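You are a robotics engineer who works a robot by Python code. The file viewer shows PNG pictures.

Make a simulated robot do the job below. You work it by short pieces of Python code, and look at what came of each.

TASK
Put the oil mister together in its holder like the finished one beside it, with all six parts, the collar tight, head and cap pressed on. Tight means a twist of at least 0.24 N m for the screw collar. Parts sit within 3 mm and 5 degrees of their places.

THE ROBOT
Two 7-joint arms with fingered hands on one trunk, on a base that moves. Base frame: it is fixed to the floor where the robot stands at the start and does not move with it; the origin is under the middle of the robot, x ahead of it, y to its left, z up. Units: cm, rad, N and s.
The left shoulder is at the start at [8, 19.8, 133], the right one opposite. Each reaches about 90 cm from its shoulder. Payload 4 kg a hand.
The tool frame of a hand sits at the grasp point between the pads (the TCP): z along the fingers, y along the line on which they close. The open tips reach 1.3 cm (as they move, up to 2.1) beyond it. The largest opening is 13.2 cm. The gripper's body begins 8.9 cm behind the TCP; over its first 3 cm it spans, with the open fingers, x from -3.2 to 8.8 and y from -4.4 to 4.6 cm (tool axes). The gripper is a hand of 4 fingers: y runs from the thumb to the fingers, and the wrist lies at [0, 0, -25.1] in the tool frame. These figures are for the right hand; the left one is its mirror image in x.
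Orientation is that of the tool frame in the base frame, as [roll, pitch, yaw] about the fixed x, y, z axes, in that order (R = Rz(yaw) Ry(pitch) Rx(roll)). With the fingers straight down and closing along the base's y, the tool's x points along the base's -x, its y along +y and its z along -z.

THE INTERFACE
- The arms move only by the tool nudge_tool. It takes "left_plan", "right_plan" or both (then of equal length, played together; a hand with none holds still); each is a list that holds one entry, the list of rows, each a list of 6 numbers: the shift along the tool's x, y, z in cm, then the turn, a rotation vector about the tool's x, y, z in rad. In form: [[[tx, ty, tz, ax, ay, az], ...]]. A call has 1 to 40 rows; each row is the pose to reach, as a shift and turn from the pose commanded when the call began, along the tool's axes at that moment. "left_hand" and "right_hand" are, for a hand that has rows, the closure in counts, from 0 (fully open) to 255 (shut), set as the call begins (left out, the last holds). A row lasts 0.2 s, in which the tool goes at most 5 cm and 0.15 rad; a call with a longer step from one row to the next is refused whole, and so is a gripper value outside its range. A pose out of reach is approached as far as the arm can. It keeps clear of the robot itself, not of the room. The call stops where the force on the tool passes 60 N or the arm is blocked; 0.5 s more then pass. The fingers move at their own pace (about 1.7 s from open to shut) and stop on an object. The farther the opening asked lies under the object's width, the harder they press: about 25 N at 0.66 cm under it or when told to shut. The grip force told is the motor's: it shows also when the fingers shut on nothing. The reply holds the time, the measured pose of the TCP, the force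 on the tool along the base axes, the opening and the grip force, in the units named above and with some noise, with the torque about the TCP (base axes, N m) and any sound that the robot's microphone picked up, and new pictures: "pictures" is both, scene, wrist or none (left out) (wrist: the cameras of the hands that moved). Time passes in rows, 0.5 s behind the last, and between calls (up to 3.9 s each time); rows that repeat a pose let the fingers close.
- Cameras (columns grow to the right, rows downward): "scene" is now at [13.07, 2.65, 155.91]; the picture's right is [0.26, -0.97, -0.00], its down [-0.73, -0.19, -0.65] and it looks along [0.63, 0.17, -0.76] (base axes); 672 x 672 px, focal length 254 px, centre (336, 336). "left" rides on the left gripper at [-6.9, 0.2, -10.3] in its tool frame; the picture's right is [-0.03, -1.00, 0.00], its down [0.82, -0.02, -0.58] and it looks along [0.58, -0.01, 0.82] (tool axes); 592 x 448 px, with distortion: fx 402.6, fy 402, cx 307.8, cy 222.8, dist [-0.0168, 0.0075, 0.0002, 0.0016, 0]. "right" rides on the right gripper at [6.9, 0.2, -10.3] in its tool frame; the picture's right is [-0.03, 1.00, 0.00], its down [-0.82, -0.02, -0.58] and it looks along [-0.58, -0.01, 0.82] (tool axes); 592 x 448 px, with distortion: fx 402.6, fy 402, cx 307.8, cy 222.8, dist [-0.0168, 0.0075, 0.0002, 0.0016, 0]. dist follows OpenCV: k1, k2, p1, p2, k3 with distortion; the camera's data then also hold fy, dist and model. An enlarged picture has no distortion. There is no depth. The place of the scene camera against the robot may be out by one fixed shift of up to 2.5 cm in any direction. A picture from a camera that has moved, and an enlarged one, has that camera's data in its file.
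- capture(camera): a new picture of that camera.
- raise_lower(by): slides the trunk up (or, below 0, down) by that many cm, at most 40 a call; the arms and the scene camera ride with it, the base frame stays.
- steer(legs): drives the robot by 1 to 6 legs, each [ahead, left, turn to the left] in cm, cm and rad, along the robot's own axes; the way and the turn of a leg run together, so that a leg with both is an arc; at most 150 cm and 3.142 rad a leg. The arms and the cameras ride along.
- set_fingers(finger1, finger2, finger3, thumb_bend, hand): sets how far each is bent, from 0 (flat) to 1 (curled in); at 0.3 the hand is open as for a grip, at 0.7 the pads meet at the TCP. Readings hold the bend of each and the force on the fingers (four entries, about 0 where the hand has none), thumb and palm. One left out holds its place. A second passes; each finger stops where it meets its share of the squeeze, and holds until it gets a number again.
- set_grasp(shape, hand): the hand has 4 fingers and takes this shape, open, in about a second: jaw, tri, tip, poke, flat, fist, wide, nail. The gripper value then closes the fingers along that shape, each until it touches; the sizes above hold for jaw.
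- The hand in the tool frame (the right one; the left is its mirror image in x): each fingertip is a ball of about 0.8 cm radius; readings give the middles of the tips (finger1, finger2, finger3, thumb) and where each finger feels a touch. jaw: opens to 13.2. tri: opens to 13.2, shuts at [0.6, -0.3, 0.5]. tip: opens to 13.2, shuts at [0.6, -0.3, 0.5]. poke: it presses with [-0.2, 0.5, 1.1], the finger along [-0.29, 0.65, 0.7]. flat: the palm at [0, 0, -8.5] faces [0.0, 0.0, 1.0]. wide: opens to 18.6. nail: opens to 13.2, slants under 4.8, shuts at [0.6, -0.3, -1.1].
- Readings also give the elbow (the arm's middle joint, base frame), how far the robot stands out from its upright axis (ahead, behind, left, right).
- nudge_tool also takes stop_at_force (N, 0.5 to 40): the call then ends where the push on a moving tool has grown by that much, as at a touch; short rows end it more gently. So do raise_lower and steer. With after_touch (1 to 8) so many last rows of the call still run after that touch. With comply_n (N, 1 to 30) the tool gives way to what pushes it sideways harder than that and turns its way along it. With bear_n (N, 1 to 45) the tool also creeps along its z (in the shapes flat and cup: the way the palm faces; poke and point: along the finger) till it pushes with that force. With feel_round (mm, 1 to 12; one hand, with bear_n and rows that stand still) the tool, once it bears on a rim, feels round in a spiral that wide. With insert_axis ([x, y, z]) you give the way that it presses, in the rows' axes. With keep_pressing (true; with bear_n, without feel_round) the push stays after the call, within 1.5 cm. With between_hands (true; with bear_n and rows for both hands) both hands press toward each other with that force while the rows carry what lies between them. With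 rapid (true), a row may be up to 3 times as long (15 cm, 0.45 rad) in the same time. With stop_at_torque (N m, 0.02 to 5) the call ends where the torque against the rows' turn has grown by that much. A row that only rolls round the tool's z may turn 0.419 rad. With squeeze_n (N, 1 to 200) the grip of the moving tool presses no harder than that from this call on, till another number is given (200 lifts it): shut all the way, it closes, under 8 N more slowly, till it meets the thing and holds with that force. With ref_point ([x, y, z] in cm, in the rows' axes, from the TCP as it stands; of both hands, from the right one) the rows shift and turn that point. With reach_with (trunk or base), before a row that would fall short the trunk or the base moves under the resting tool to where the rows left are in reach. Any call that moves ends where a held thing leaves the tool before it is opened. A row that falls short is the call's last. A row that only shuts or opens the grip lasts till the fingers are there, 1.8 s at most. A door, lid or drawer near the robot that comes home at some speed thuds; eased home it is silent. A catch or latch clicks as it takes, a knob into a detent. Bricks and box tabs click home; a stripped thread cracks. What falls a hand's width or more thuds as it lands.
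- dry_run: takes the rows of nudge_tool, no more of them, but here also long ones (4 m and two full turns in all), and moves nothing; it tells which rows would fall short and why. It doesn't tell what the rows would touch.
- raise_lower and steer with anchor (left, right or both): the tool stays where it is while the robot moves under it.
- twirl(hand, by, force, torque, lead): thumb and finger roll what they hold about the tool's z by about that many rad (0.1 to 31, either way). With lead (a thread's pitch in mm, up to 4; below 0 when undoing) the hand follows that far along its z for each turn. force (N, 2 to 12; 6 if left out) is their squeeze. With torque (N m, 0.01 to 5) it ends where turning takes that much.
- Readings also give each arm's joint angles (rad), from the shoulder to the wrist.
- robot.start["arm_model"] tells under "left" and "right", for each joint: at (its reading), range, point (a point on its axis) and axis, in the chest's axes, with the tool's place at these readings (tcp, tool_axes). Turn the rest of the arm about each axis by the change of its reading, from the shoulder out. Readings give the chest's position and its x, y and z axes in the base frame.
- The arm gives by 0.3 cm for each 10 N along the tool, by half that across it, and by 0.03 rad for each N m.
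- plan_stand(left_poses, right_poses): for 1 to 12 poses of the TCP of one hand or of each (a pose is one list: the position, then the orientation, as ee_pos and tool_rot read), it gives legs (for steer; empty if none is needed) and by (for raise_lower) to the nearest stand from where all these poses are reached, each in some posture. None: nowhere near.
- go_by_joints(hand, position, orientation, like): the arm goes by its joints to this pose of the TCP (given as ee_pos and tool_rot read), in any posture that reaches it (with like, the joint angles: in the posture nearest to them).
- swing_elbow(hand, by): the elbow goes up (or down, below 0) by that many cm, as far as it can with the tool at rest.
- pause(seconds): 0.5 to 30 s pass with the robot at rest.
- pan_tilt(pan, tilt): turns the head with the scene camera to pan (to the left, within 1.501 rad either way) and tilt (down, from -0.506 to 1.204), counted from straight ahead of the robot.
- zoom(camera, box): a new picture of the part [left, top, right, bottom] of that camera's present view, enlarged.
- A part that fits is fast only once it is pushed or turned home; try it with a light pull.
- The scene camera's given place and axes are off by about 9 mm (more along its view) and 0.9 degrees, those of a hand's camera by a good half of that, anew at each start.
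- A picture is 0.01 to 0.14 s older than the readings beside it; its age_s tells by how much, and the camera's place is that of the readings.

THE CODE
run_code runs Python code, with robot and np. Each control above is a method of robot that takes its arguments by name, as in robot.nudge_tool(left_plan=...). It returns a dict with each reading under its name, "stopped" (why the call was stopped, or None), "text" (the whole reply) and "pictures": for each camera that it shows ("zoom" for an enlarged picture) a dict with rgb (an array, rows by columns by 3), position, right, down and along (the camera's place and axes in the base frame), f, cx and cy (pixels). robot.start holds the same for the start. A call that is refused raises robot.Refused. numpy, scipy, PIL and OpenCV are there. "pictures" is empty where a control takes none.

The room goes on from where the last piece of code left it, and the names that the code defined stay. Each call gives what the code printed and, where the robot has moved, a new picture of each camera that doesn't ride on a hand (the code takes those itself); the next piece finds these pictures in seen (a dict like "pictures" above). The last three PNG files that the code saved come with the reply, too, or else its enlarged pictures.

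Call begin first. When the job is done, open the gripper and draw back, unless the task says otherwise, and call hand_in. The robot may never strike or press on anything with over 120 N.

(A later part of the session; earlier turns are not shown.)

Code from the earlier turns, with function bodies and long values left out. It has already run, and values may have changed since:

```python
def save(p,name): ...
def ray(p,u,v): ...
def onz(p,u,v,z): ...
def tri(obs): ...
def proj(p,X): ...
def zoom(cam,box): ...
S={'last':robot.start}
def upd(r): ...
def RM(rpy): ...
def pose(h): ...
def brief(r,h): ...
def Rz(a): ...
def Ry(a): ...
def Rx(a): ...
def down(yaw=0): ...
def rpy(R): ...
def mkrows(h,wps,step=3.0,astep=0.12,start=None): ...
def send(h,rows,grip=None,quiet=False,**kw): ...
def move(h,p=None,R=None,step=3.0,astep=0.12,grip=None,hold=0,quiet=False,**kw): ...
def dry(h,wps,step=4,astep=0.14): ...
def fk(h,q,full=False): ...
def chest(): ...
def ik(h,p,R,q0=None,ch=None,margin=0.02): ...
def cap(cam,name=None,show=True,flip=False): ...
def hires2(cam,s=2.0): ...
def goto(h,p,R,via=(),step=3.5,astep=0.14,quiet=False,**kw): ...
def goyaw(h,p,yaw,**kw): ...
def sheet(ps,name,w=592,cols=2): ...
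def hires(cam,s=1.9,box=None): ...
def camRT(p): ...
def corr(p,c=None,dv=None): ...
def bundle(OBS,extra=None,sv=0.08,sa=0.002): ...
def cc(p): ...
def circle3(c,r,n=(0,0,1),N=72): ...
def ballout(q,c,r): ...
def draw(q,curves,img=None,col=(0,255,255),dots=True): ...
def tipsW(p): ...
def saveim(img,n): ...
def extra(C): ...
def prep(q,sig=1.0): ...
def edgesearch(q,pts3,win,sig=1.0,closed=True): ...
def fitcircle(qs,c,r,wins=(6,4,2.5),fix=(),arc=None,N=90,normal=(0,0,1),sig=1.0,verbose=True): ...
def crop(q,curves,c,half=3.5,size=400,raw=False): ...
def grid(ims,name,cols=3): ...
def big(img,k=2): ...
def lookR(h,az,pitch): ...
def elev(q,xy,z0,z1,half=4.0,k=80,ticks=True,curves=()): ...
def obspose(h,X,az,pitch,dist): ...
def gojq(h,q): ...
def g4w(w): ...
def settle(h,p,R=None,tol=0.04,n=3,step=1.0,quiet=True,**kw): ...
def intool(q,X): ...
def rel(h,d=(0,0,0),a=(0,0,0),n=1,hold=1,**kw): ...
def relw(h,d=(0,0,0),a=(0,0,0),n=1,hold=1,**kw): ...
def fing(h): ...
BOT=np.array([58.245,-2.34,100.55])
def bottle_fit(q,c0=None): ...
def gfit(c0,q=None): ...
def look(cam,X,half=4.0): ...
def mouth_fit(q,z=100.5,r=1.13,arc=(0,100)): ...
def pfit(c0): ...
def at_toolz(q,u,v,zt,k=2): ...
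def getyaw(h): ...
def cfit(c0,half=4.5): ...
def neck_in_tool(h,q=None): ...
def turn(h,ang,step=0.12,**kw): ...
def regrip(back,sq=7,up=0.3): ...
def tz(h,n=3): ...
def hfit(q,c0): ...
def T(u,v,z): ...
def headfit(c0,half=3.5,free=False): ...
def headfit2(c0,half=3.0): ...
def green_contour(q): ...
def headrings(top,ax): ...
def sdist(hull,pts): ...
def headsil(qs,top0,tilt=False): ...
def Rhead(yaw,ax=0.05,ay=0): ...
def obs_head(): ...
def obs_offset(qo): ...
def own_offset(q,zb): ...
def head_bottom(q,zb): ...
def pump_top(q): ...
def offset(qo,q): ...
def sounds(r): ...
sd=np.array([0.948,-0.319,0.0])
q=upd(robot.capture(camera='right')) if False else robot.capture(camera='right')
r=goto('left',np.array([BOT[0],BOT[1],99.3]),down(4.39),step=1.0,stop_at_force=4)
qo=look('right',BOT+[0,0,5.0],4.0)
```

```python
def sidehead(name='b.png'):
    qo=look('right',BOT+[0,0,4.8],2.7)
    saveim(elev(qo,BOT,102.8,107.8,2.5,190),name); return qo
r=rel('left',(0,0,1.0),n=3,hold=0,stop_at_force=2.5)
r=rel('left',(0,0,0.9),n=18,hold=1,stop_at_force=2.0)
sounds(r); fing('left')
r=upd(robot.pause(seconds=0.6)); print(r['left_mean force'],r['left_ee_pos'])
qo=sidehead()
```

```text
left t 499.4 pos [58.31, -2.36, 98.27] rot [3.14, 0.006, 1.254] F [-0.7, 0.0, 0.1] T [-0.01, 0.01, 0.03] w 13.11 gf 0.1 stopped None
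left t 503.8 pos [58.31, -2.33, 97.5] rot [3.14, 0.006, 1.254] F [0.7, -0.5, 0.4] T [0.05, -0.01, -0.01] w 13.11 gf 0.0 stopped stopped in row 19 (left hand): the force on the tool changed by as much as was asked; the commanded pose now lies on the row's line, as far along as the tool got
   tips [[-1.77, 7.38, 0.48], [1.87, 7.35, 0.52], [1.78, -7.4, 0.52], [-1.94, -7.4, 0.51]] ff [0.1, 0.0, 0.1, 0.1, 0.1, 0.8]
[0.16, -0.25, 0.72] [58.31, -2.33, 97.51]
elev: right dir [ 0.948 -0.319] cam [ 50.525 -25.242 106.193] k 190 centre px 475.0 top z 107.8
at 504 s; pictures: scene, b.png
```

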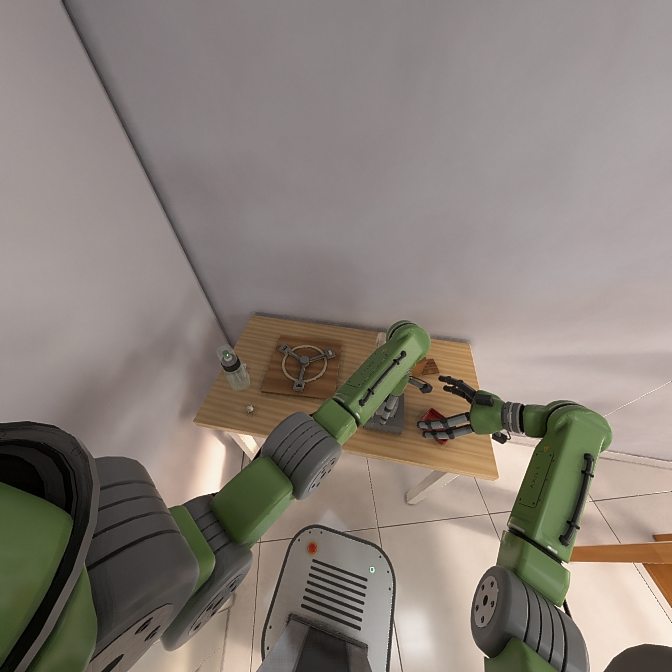

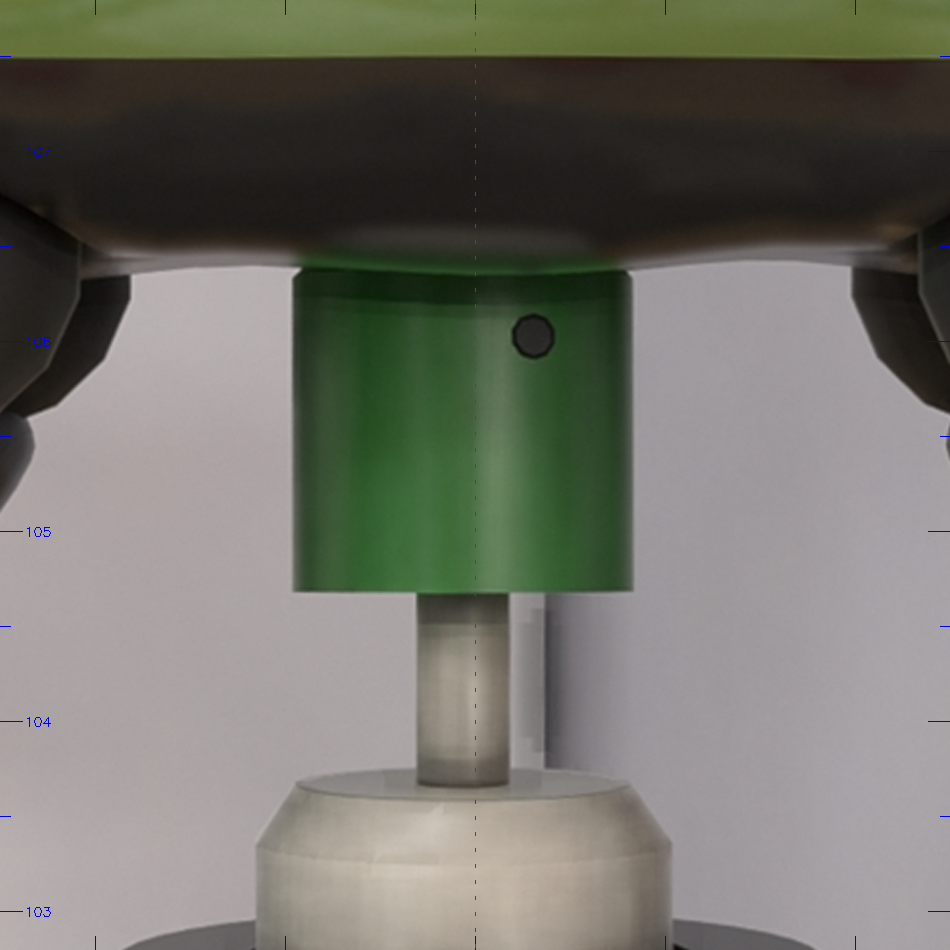

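```python
r=rel('left',(0,0,0.6),n=15,hold=2,stop_at_force=10.0)
sounds(r); fing('left')
r=upd(robot.pause(seconds=0.6)); print(r['left_mean force'],r['left_ee_pos']); sounds(r)
qo=sidehead()
```

```text
left t 508.0 pos [58.51, -2.4, 97.19] rot [3.139, 0.004, 1.254] F [-0.3, -0.9, 6.0] T [0.1, 0.01, 0.0] w 13.11 gf 0.0 stopped None
   tips [[-1.77, 7.38, 0.48], [1.87, 7.35, 0.52], [1.78, -7.4, 0.52], [-1.94, -7.4, 0.51]] ff [0.0, 0.1, 0.0, 0.0, 0.0, 5.9]
[-0.2, -1.27, 5.76] [58.5, -2.4, 97.19]
elev: right dir [ 0.948 -0.319] cam [ 50.555 -25.162 106.183] k 190 centre px 475.0 top z 107.8
at 509 s; pictures: scene, b.png
```

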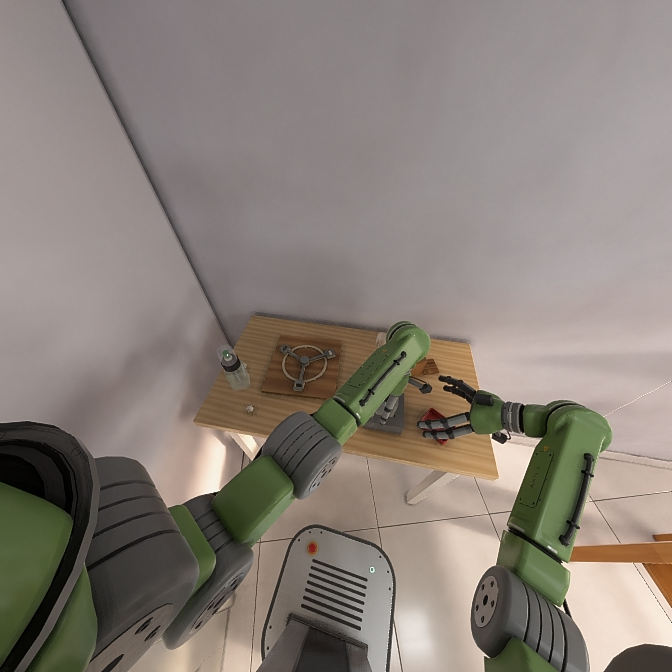

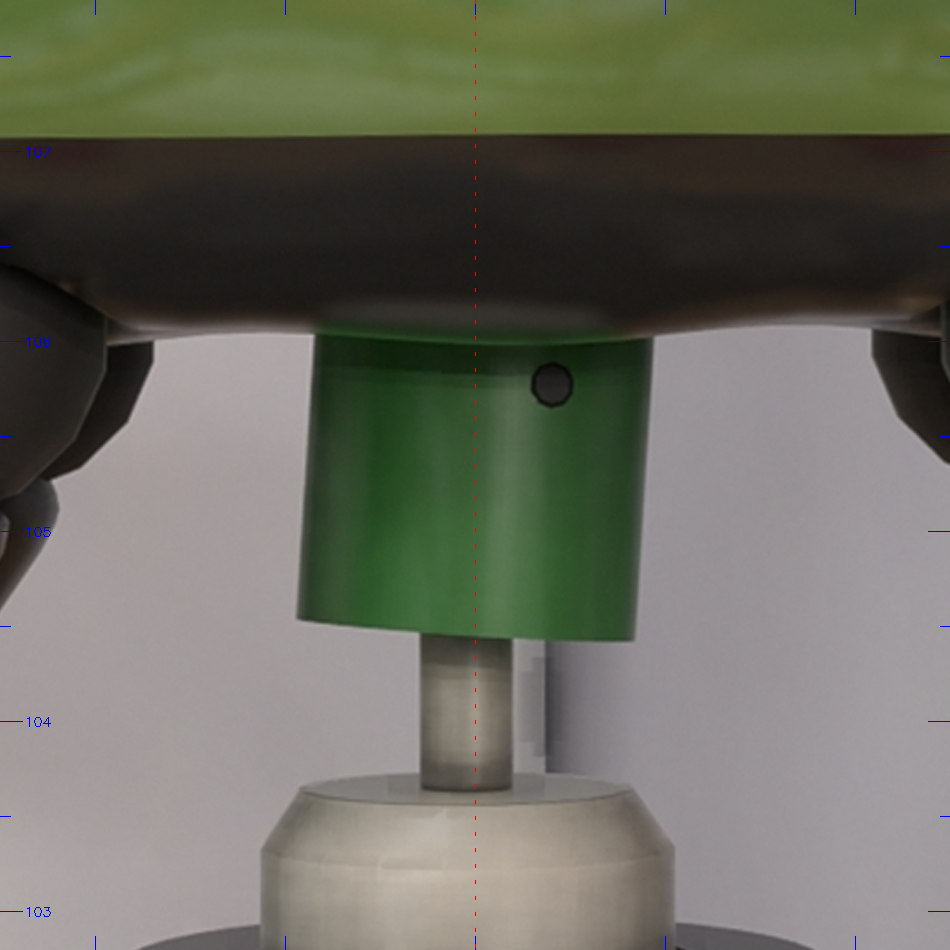

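```python
r=relw('left',-0.14*sd+np.array([0,0,-0.15]),n=5,hold=2,stop_at_force=10.0)
sounds(r); fing('left')
r=upd(robot.pause(seconds=0.6)); print(r['left_mean force'],r['left_ee_pos']); sounds(r)
qo=sidehead()
```

```text
left t 510.2 pos [58.41, -2.4, 97.17] rot [3.139, 0.004, 1.254] F [0.1, -1.0, 7.9] T [0.05, -0.01, -0.02] w 13.11 gf 0.2 stopped None
   tips [[-1.77, 7.38, 0.48], [1.87, 7.35, 0.52], [1.78, -7.4, 0.52], [-1.94, -7.4, 0.51]] ff [0.0, 0.0, 0.0, 0.1, 0.1, 7.3]
[0.69, -0.55, 7.17] [58.41, -2.4, 97.17]
elev: right dir [ 0.948 -0.319] cam [ 50.555 -25.152 106.183] k 190 centre px 475.0 top z 107.8
at 511 s; pictures: scene, b.png
```

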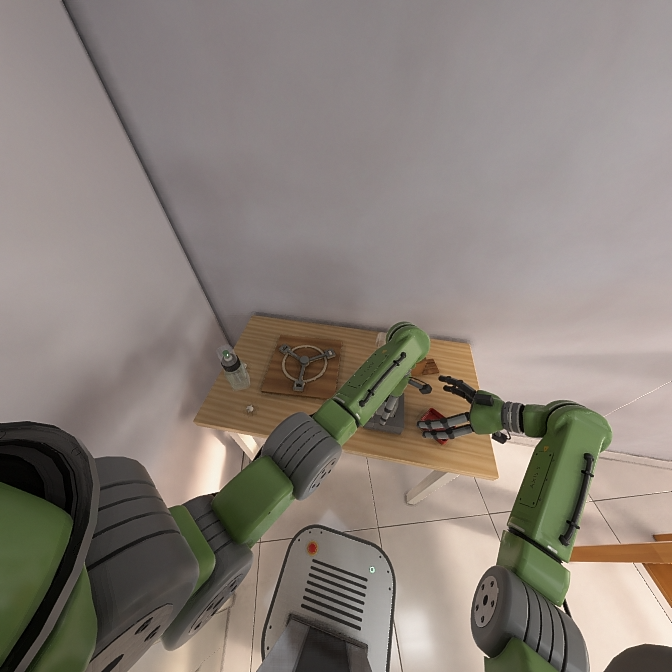

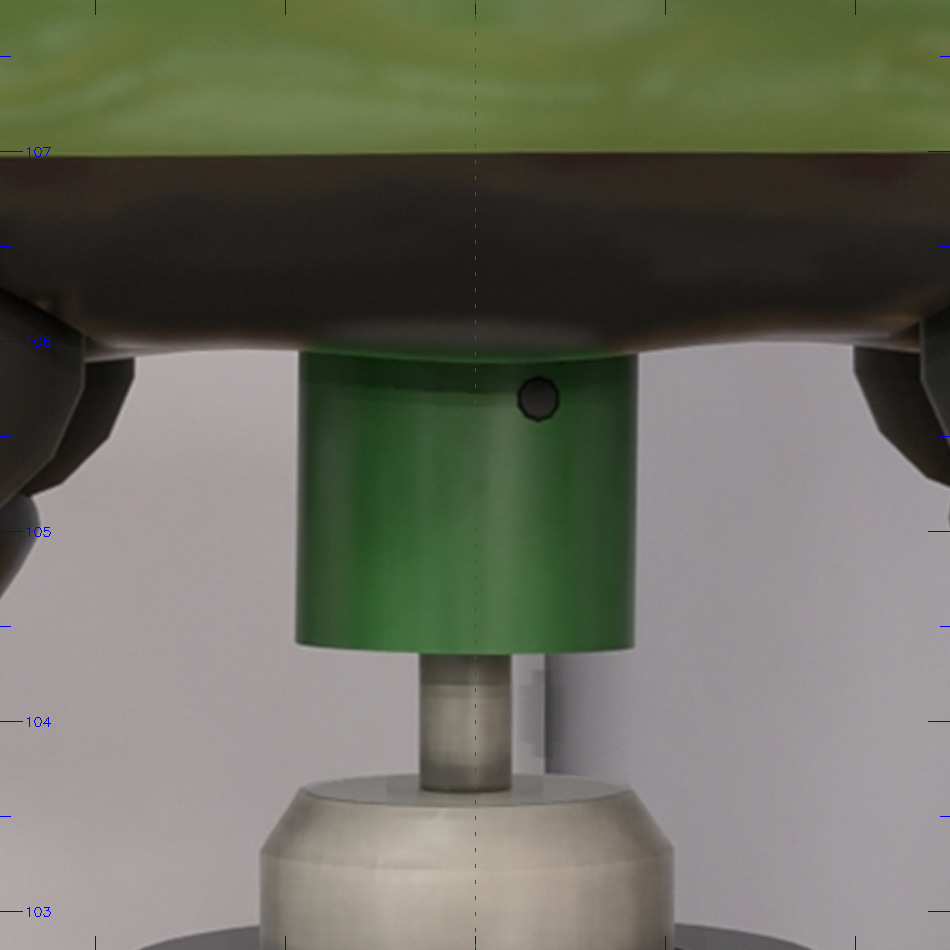

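```python
r=relw('left',-0.04*sd+np.array([0,0,-0.45]),n=11,hold=2,stop_at_force=12.0)
sounds(r); fing('left')
r=upd(robot.pause(seconds=0.6)); print(r['left_mean force'],r['left_ee_pos']); sounds(r)
qo=sidehead()
```

```text
left t 513.6 pos [58.34, -2.45, 96.73] rot [3.136, 0.002, 1.253] F [-0.4, -0.9, 8.0] T [0.08, 0.08, 0.01] w 13.11 gf 0.1 stopped None
   tips [[-1.77, 7.38, 0.48], [1.87, 7.35, 0.52], [1.78, -7.4, 0.52], [-1.94, -7.4, 0.51]] ff [0.1, 0.0, 0.1, 0.0, 0.0, 7.6]
[0.52, -0.77, 7.54] [58.34, -2.45, 96.73]
elev: right dir [ 0.948 -0.319] cam [ 50.555 -25.162 106.183] k 190 centre px 475.0 top z 107.8
at 514 s; pictures: scene, b.png
```

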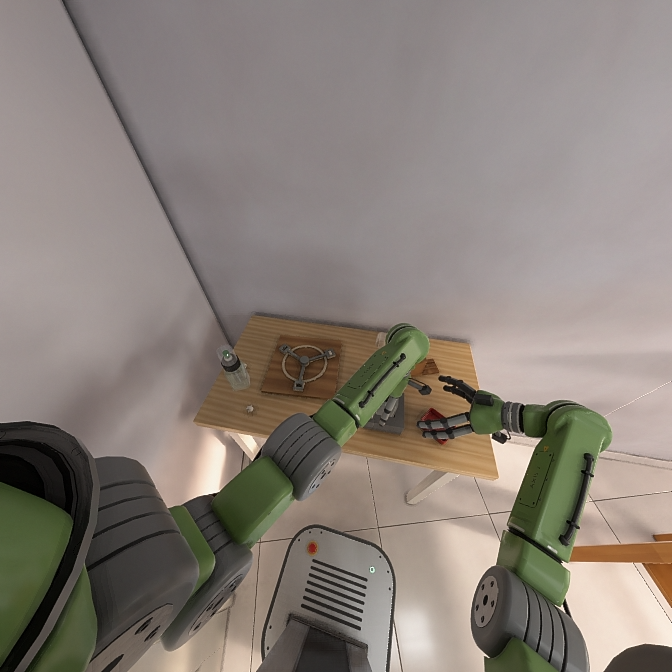

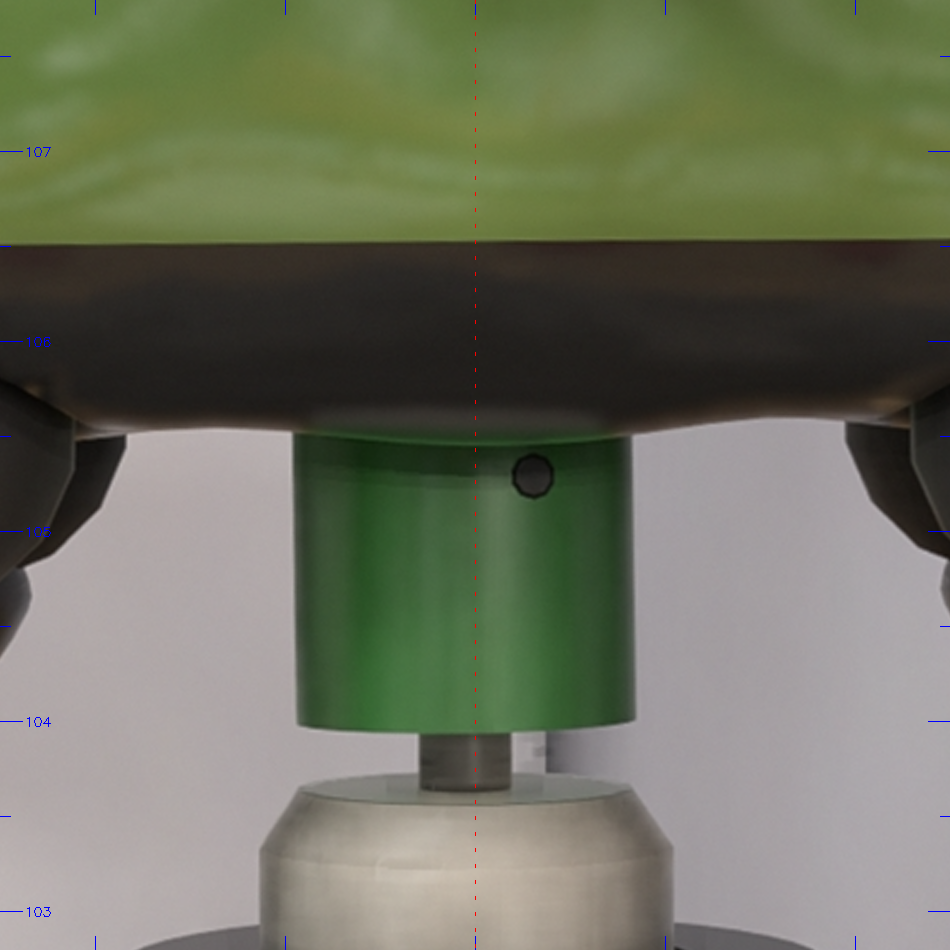

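```python
r=relw('left',np.array([0,0,-0.22]),n=6,hold=2,stop_at_force=7.0)
sounds(r); fing('left')
r=upd(robot.pause(seconds=0.6)); print(r['left_mean force'],r['left_ee_pos']); sounds(r)
qo=sidehead()
```

```text
left t 516.0 pos [58.35, -2.38, 96.64] rot [3.135, 0.006, 1.253] F [0.4, -1.0, 11.2] T [0.01, 0.04, -0.02] w 13.11 gf 0.0 stopped None
   tips [[-1.77, 7.38, 0.48], [1.87, 7.35, 0.52], [1.78, -7.4, 0.52], [-1.94, -7.4, 0.51]] ff [0.0, 0.0, 0.0, 0.0, 0.1, 11.4]
[0.58, -0.2, 11.49] [58.35, -2.38, 96.64]
elev: right dir [ 0.947 -0.32 ] cam [ 50.535 -25.142 106.203] k 190 centre px 475.0 top z 107.8
at 517 s; pictures: scene, b.png
```

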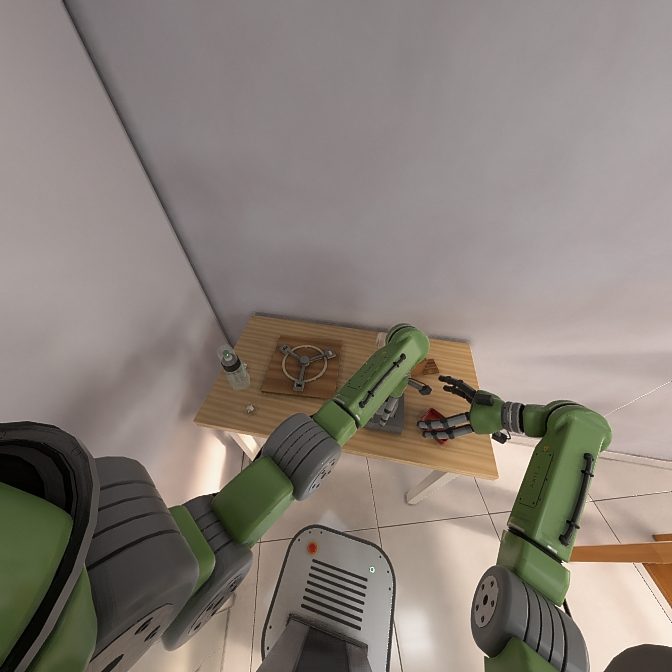

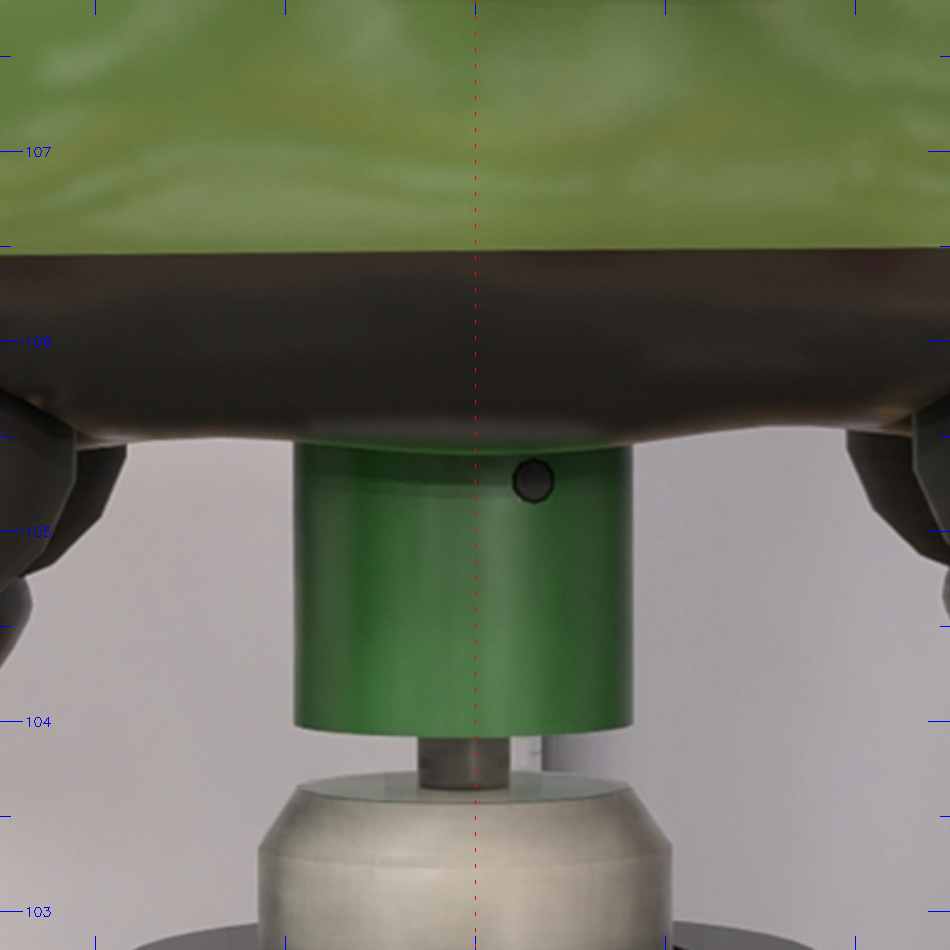

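```python
r=relw('left',np.array([0,0,-0.2]),n=5,hold=2,stop_at_force=7.0)
sounds(r); fing('left')
qo=sidehead('a.png')
r=relw('left',np.array([0,0,1.2]),n=6,hold=0); sounds(r)
r=goto('left',np.array([BOT[0],BOT[1],108.5]),down(4.39),step=1.5); sounds(r)
qo=sidehead('b.png')
MOD=np.array([56.13,47.09,0])
qm=look('right',MOD+[0,0,102.5],3.0)
saveim(elev(qm,MOD,100.9,105.9,2.5,190),'c.png')
```

```text
left t 518.2 pos [58.4, -2.38, 96.62] rot [3.133, 0.004, 1.253] F [0.3, 0.1, 13.6] T [0.03, 0.05, 0.01] w 13.11 gf 0.0 stopped None
   tips [[-1.77, 7.38, 0.48], [1.87, 7.35, 0.52], [1.78, -7.4, 0.52], [-1.94, -7.4, 0.51]] ff [0.0, 0.0, 0.0, 0.1, 0.0, 13.5]
elev: right dir [ 0.947 -0.321] cam [ 50.515 -25.152 106.203] k 190 centre px 475.0 top z 107.8
left t 519.7 pos [58.15, -2.24, 96.98] rot [3.141, 0.006, 1.254] F [0.1, 0.7, 0.2] T [0.03, -0.02, 0.04] w 13.11 gf 0.0 stopped None
left t 521.7 pos [58.32, -2.51, 108.56] rot [3.139, 0.002, 1.249] F [0.5, -0.4, 0.4] T [0.03, -0.02, 0.01] w 13.11 gf 0.0 stopped None
elev: right dir [ 0.948 -0.318] cam [ 50.585 -25.162 106.173] k 190 centre px 475.0 top z 107.8
elev: right dir [ 0.997 -0.077] cam [ 50.585 -25.162 106.173] k 190 centre px 475.0 top z 105.9
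at 522 s; pictures: scene, a.png, b.png, c.png
```

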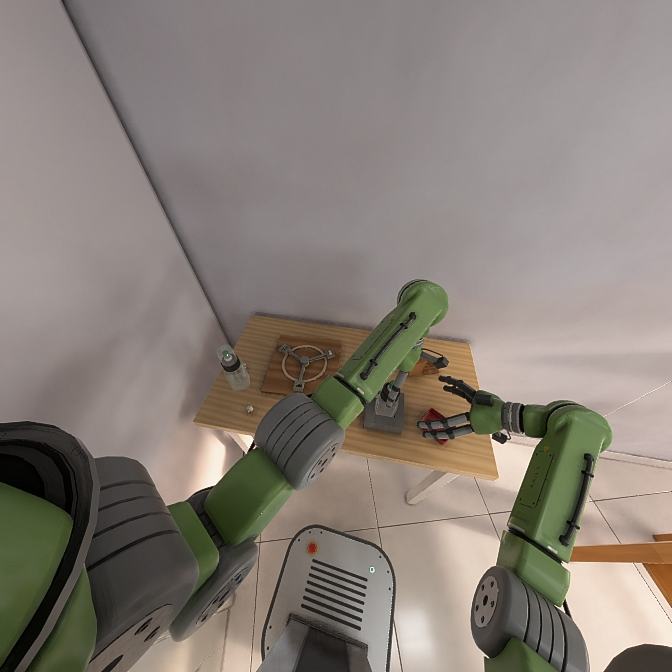

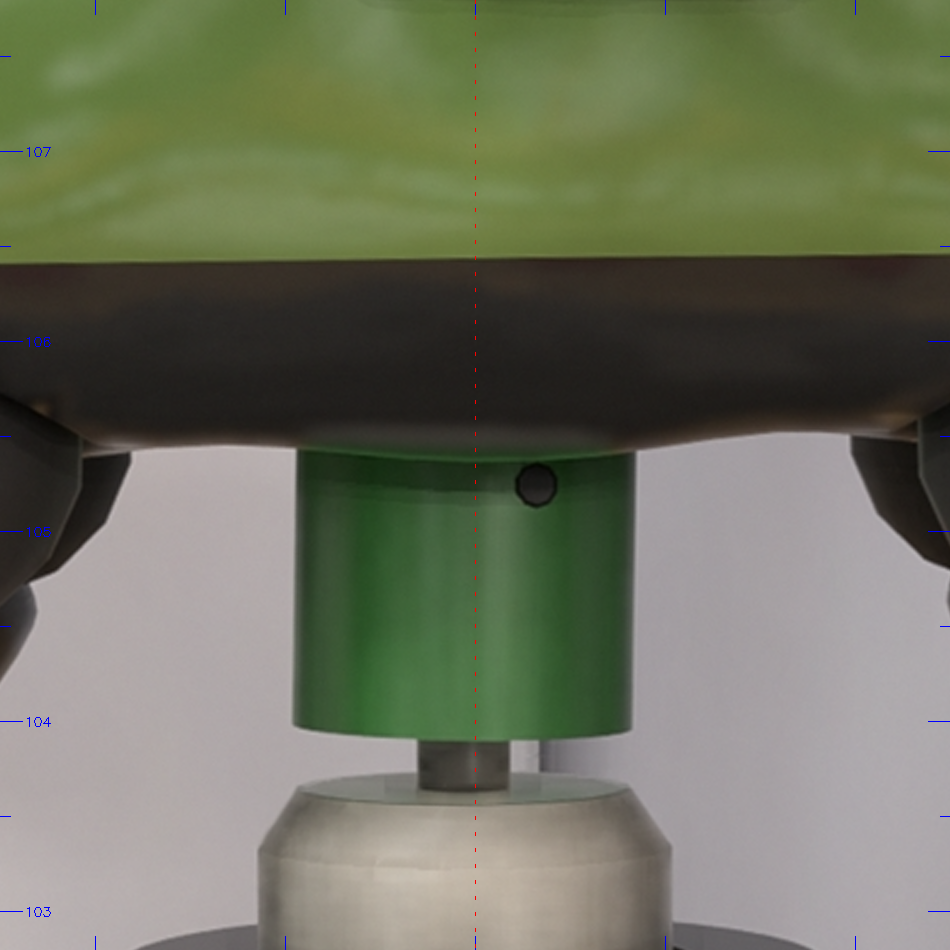

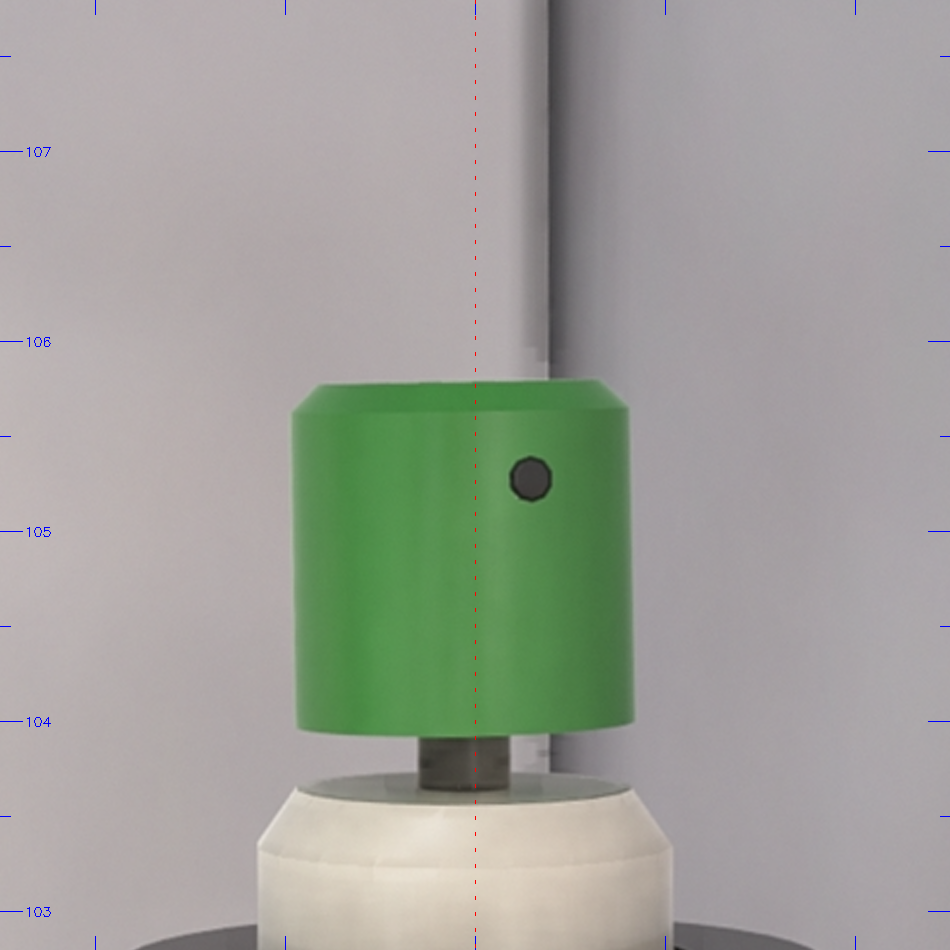

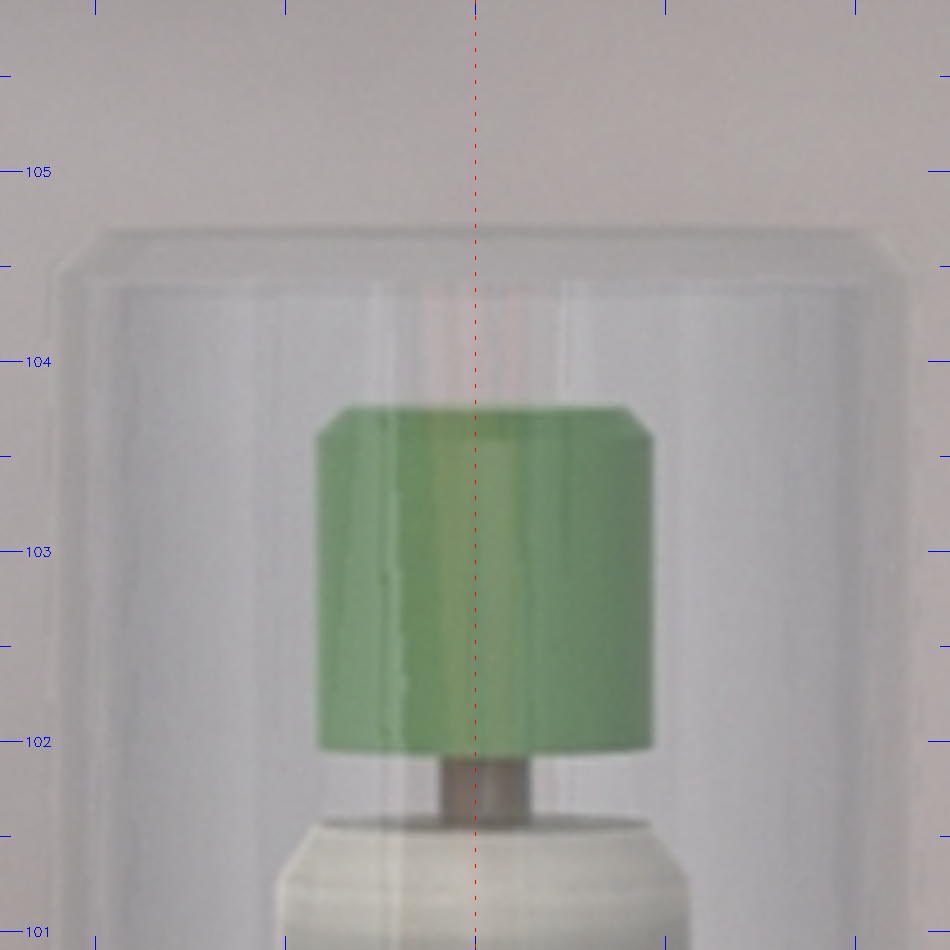

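```python
r=goto('left',np.array([66,5,111.5]),down(4.39),via=[(np.array([BOT[0]+0.5,BOT[1],111.0]),down(4.39))],step=2.0); sounds(r)
r=goto('right',np.array([52,-19,106.0]),lookR('right',1.0,6)); 
print(S['last']['robot x, y, heading'], S['last']['left_joint angles'], S['last']['right_joint angles'])
```

```text
left t 523.9 pos [66.06, 5.28, 111.63] rot [3.141, 0.002, 1.249] F [0.2, -0.7, 0.2] T [0.02, 0.0, -0.01] w 13.11 gf 0.1 stopped None
right t 524.7 pos [52.05, -18.91, 106.18] rot [-3.136, 0.855, -2.142] F [-0.2, -0.9, 0.2] T [-0.01, 0.03, 0.01] w 13.14 gf 0.1 stopped None
[6.97, -0.27, 0.008] [-0.281, 0.421, 1.271, 0.182, 0.902, -2.388, 0.855] [0.518, -0.712, 1.26, 1.372, 1.635, -2.178, -2.075]
at 525 s; pictures: scene
```

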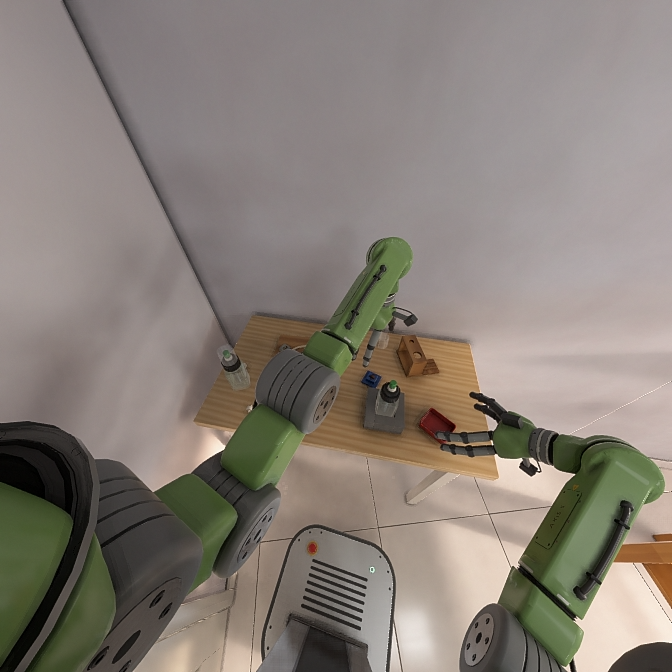

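```python
r=goto('left',np.array([63,6,111.5]),down(4.39),grip=g4w(7.0)); 
r=upd(robot.steer(legs=[[14,0,0]])); print(r['stopped'],r['robot x, y, heading']); sounds(r); brief(r,'left'); brief(r,'right')
CAP=np.array([86,3,86.0])
ql=robot.capture(camera='left')['pictures']['left']; qr=robot.capture(camera='right')['pictures']['right']
saveim(big(ql['rgb']),'a.png'); saveim(big(qr['rgb']),'b.png')
```

```text
left t 525.5 pos [62.86, 5.86, 111.45] rot [-3.137, -0.005, 1.248] F [0.9, 0.5, -0.5] T [0.0, 0.0, 0.0] w 9.9 gf 0.1 stopped None
None [20.66, 0.28, 0.007]
left t 527.9 pos [77.11, 5.96, 111.42] rot [-3.134, -0.005, 1.251] F [0.5, 0.6, -0.6] T [-0.02, -0.03, -0.06] w 7.02 gf 0.0 stopped None
right t 527.9 pos [66.34, -19.02, 105.92] rot [3.139, 0.852, -2.142] F [1.3, -1.1, -0.1] T [0.0, -0.03, 0.0] w 13.14 gf 0.0 stopped None
at 528 s; pictures: scene, a.png, b.png
```

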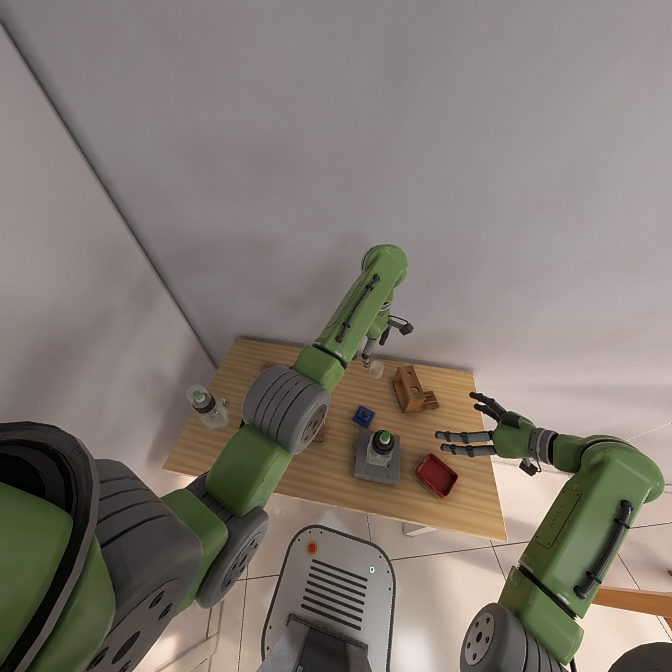

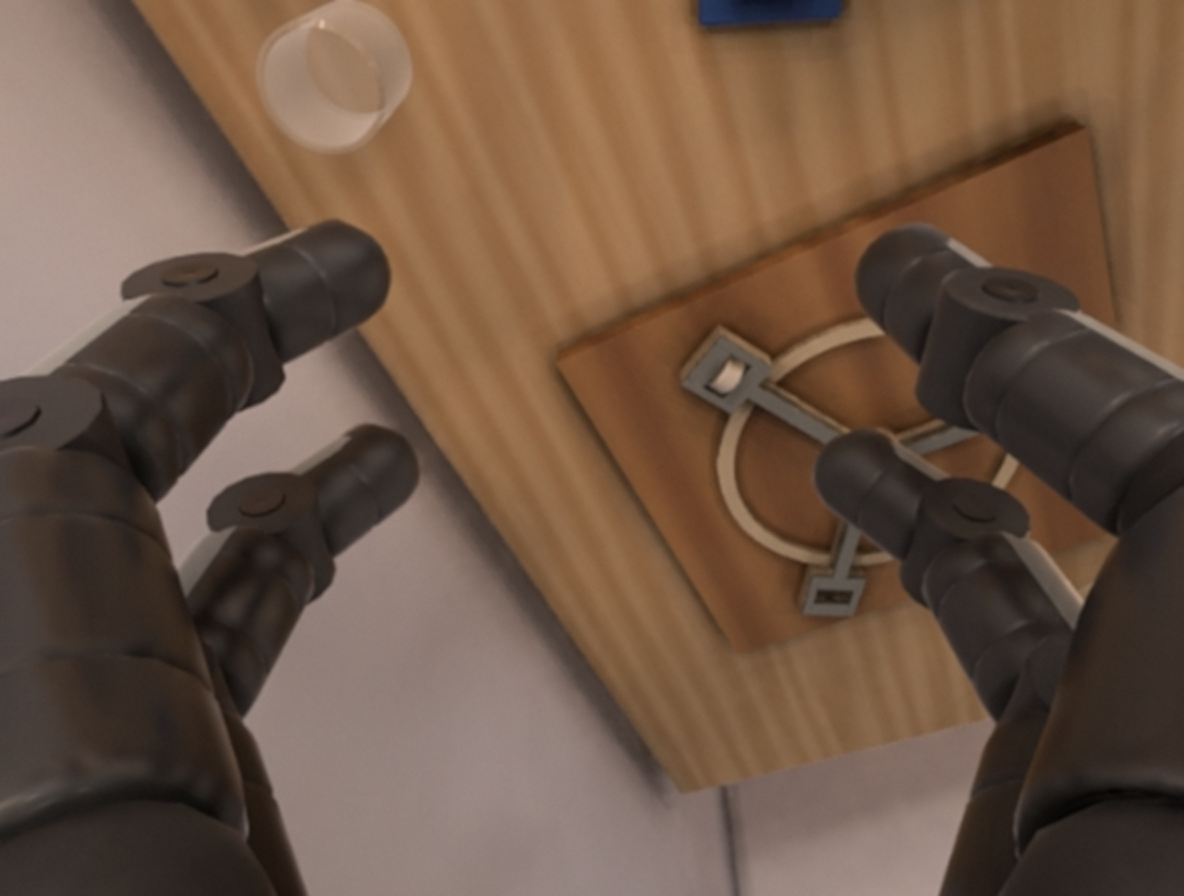

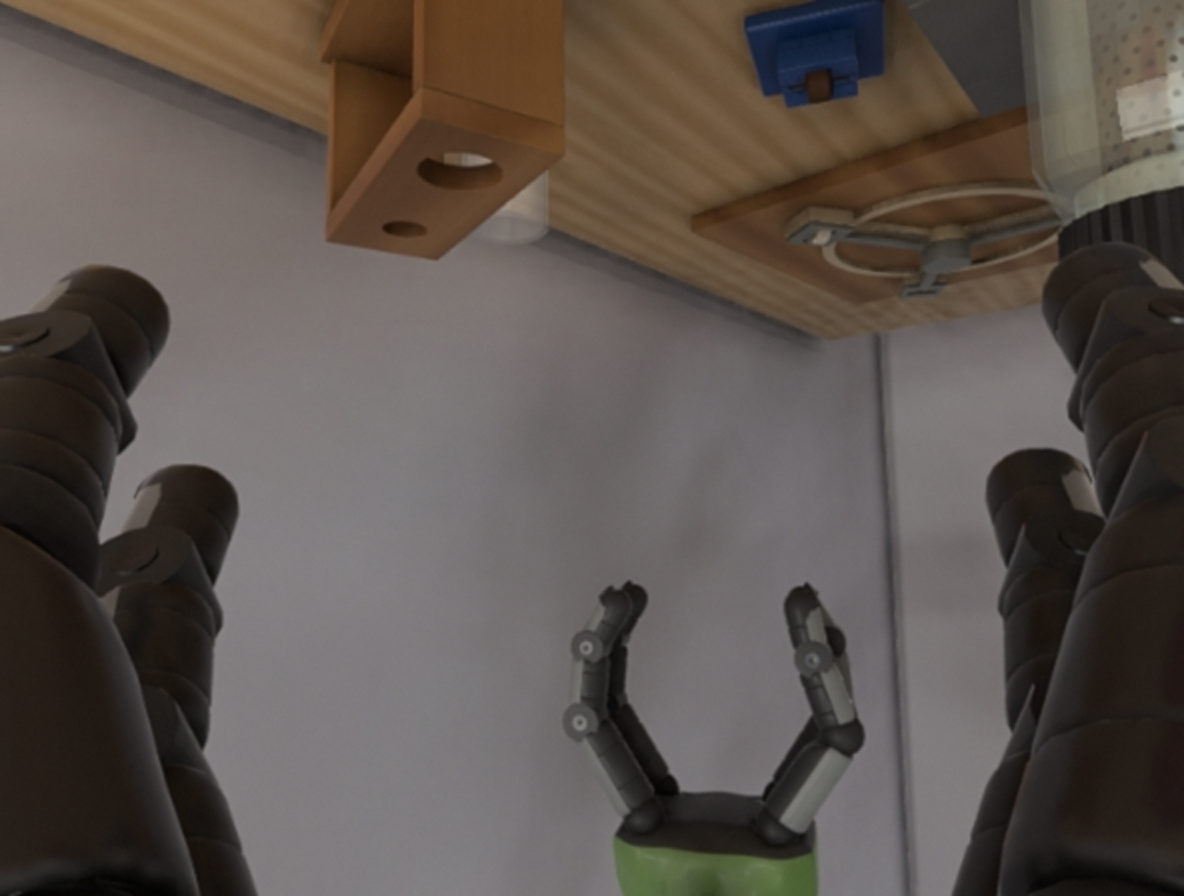

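```python
ql=look('left',CAP+[0,0,2.6],5.0)
print(ql['tcp'], ql['rgb'].shape)
saveim(grid(ql['rgb']) if False else ql['rgb'],'a.png')
qw=look('left',np.array([90,15,86.0]),16.0)
saveim(qw['rgb'],'b.png')
```

```text
[ 76.93    5.966 111.455] (450, 592, 3)
at 528 s; pictures: a.png, b.png
```

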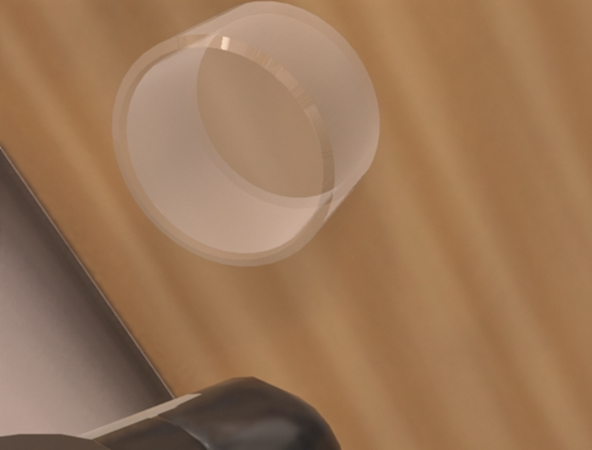

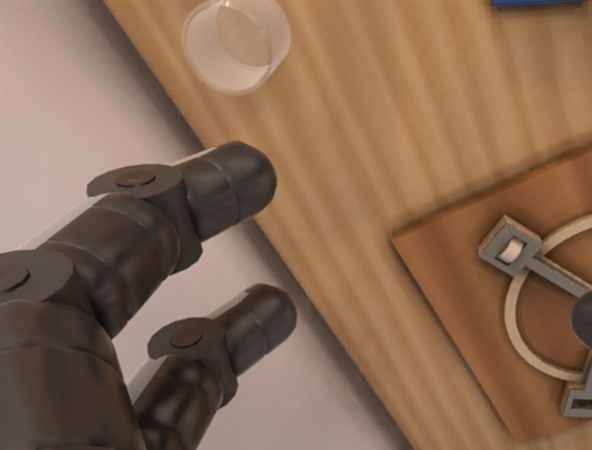

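```python
print(onz(qw,104,0,86),onz(qw,413,449,86),onz(ql,0,143,86),onz(ql,174,398,86))
print(onz(ql,224,150,91.05), onz(ql,288,105,86.0))
c0=onz(ql,224,150,91.05)
xt=fitcircle([ql],c0,2.25,fix=('z',),wins=(6,3,2),arc=(80,180))
xb=fitcircle([ql],onz(ql,288,105,86.0),2.25,fix=('z',),wins=(6,3,2),arc=(0,80))
saveim(big(draw(ql,[circle3(xt[:3],xt[3],(0,0,1),60),circle3(xb[:3],xb[3],(0,0,1),60)])),'a.png')
```

```text
[93.944 -1.483 86.   ] [89.831 41.003 86.   ] [93.66   1.077 86.   ] [93.022  7.999 86.   ]
[86.72   2.379 91.05 ] [86.627  2.434 86.   ]
circle [86.761  2.479 91.05   2.275] med 0.01
circle [86.747  2.476 86.     2.258] med 0.03
at 528 s; pictures: a.png
```

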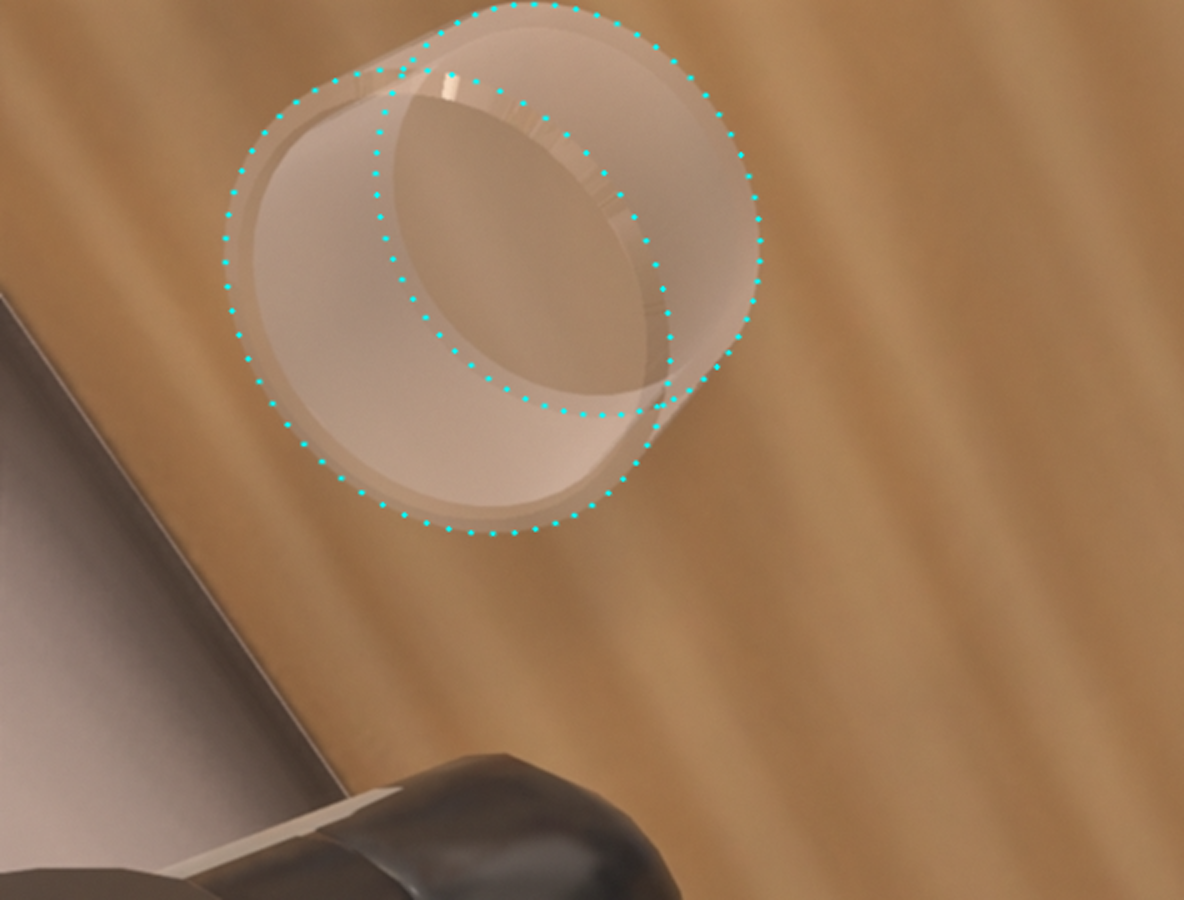

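```python
CAP=np.array([86.75,2.48,86.0])
qr=look('right',np.array([81,-7,95.15]),6.0)
saveim(big(qr['rgb']),'a.png')
qs=robot.zoom(camera='scene',box=[330,310,470,450])['pictures']['zoom']; saveim(qs['rgb'],'b.png')
```

```text
at 528 s; pictures: a.png, b.png
```

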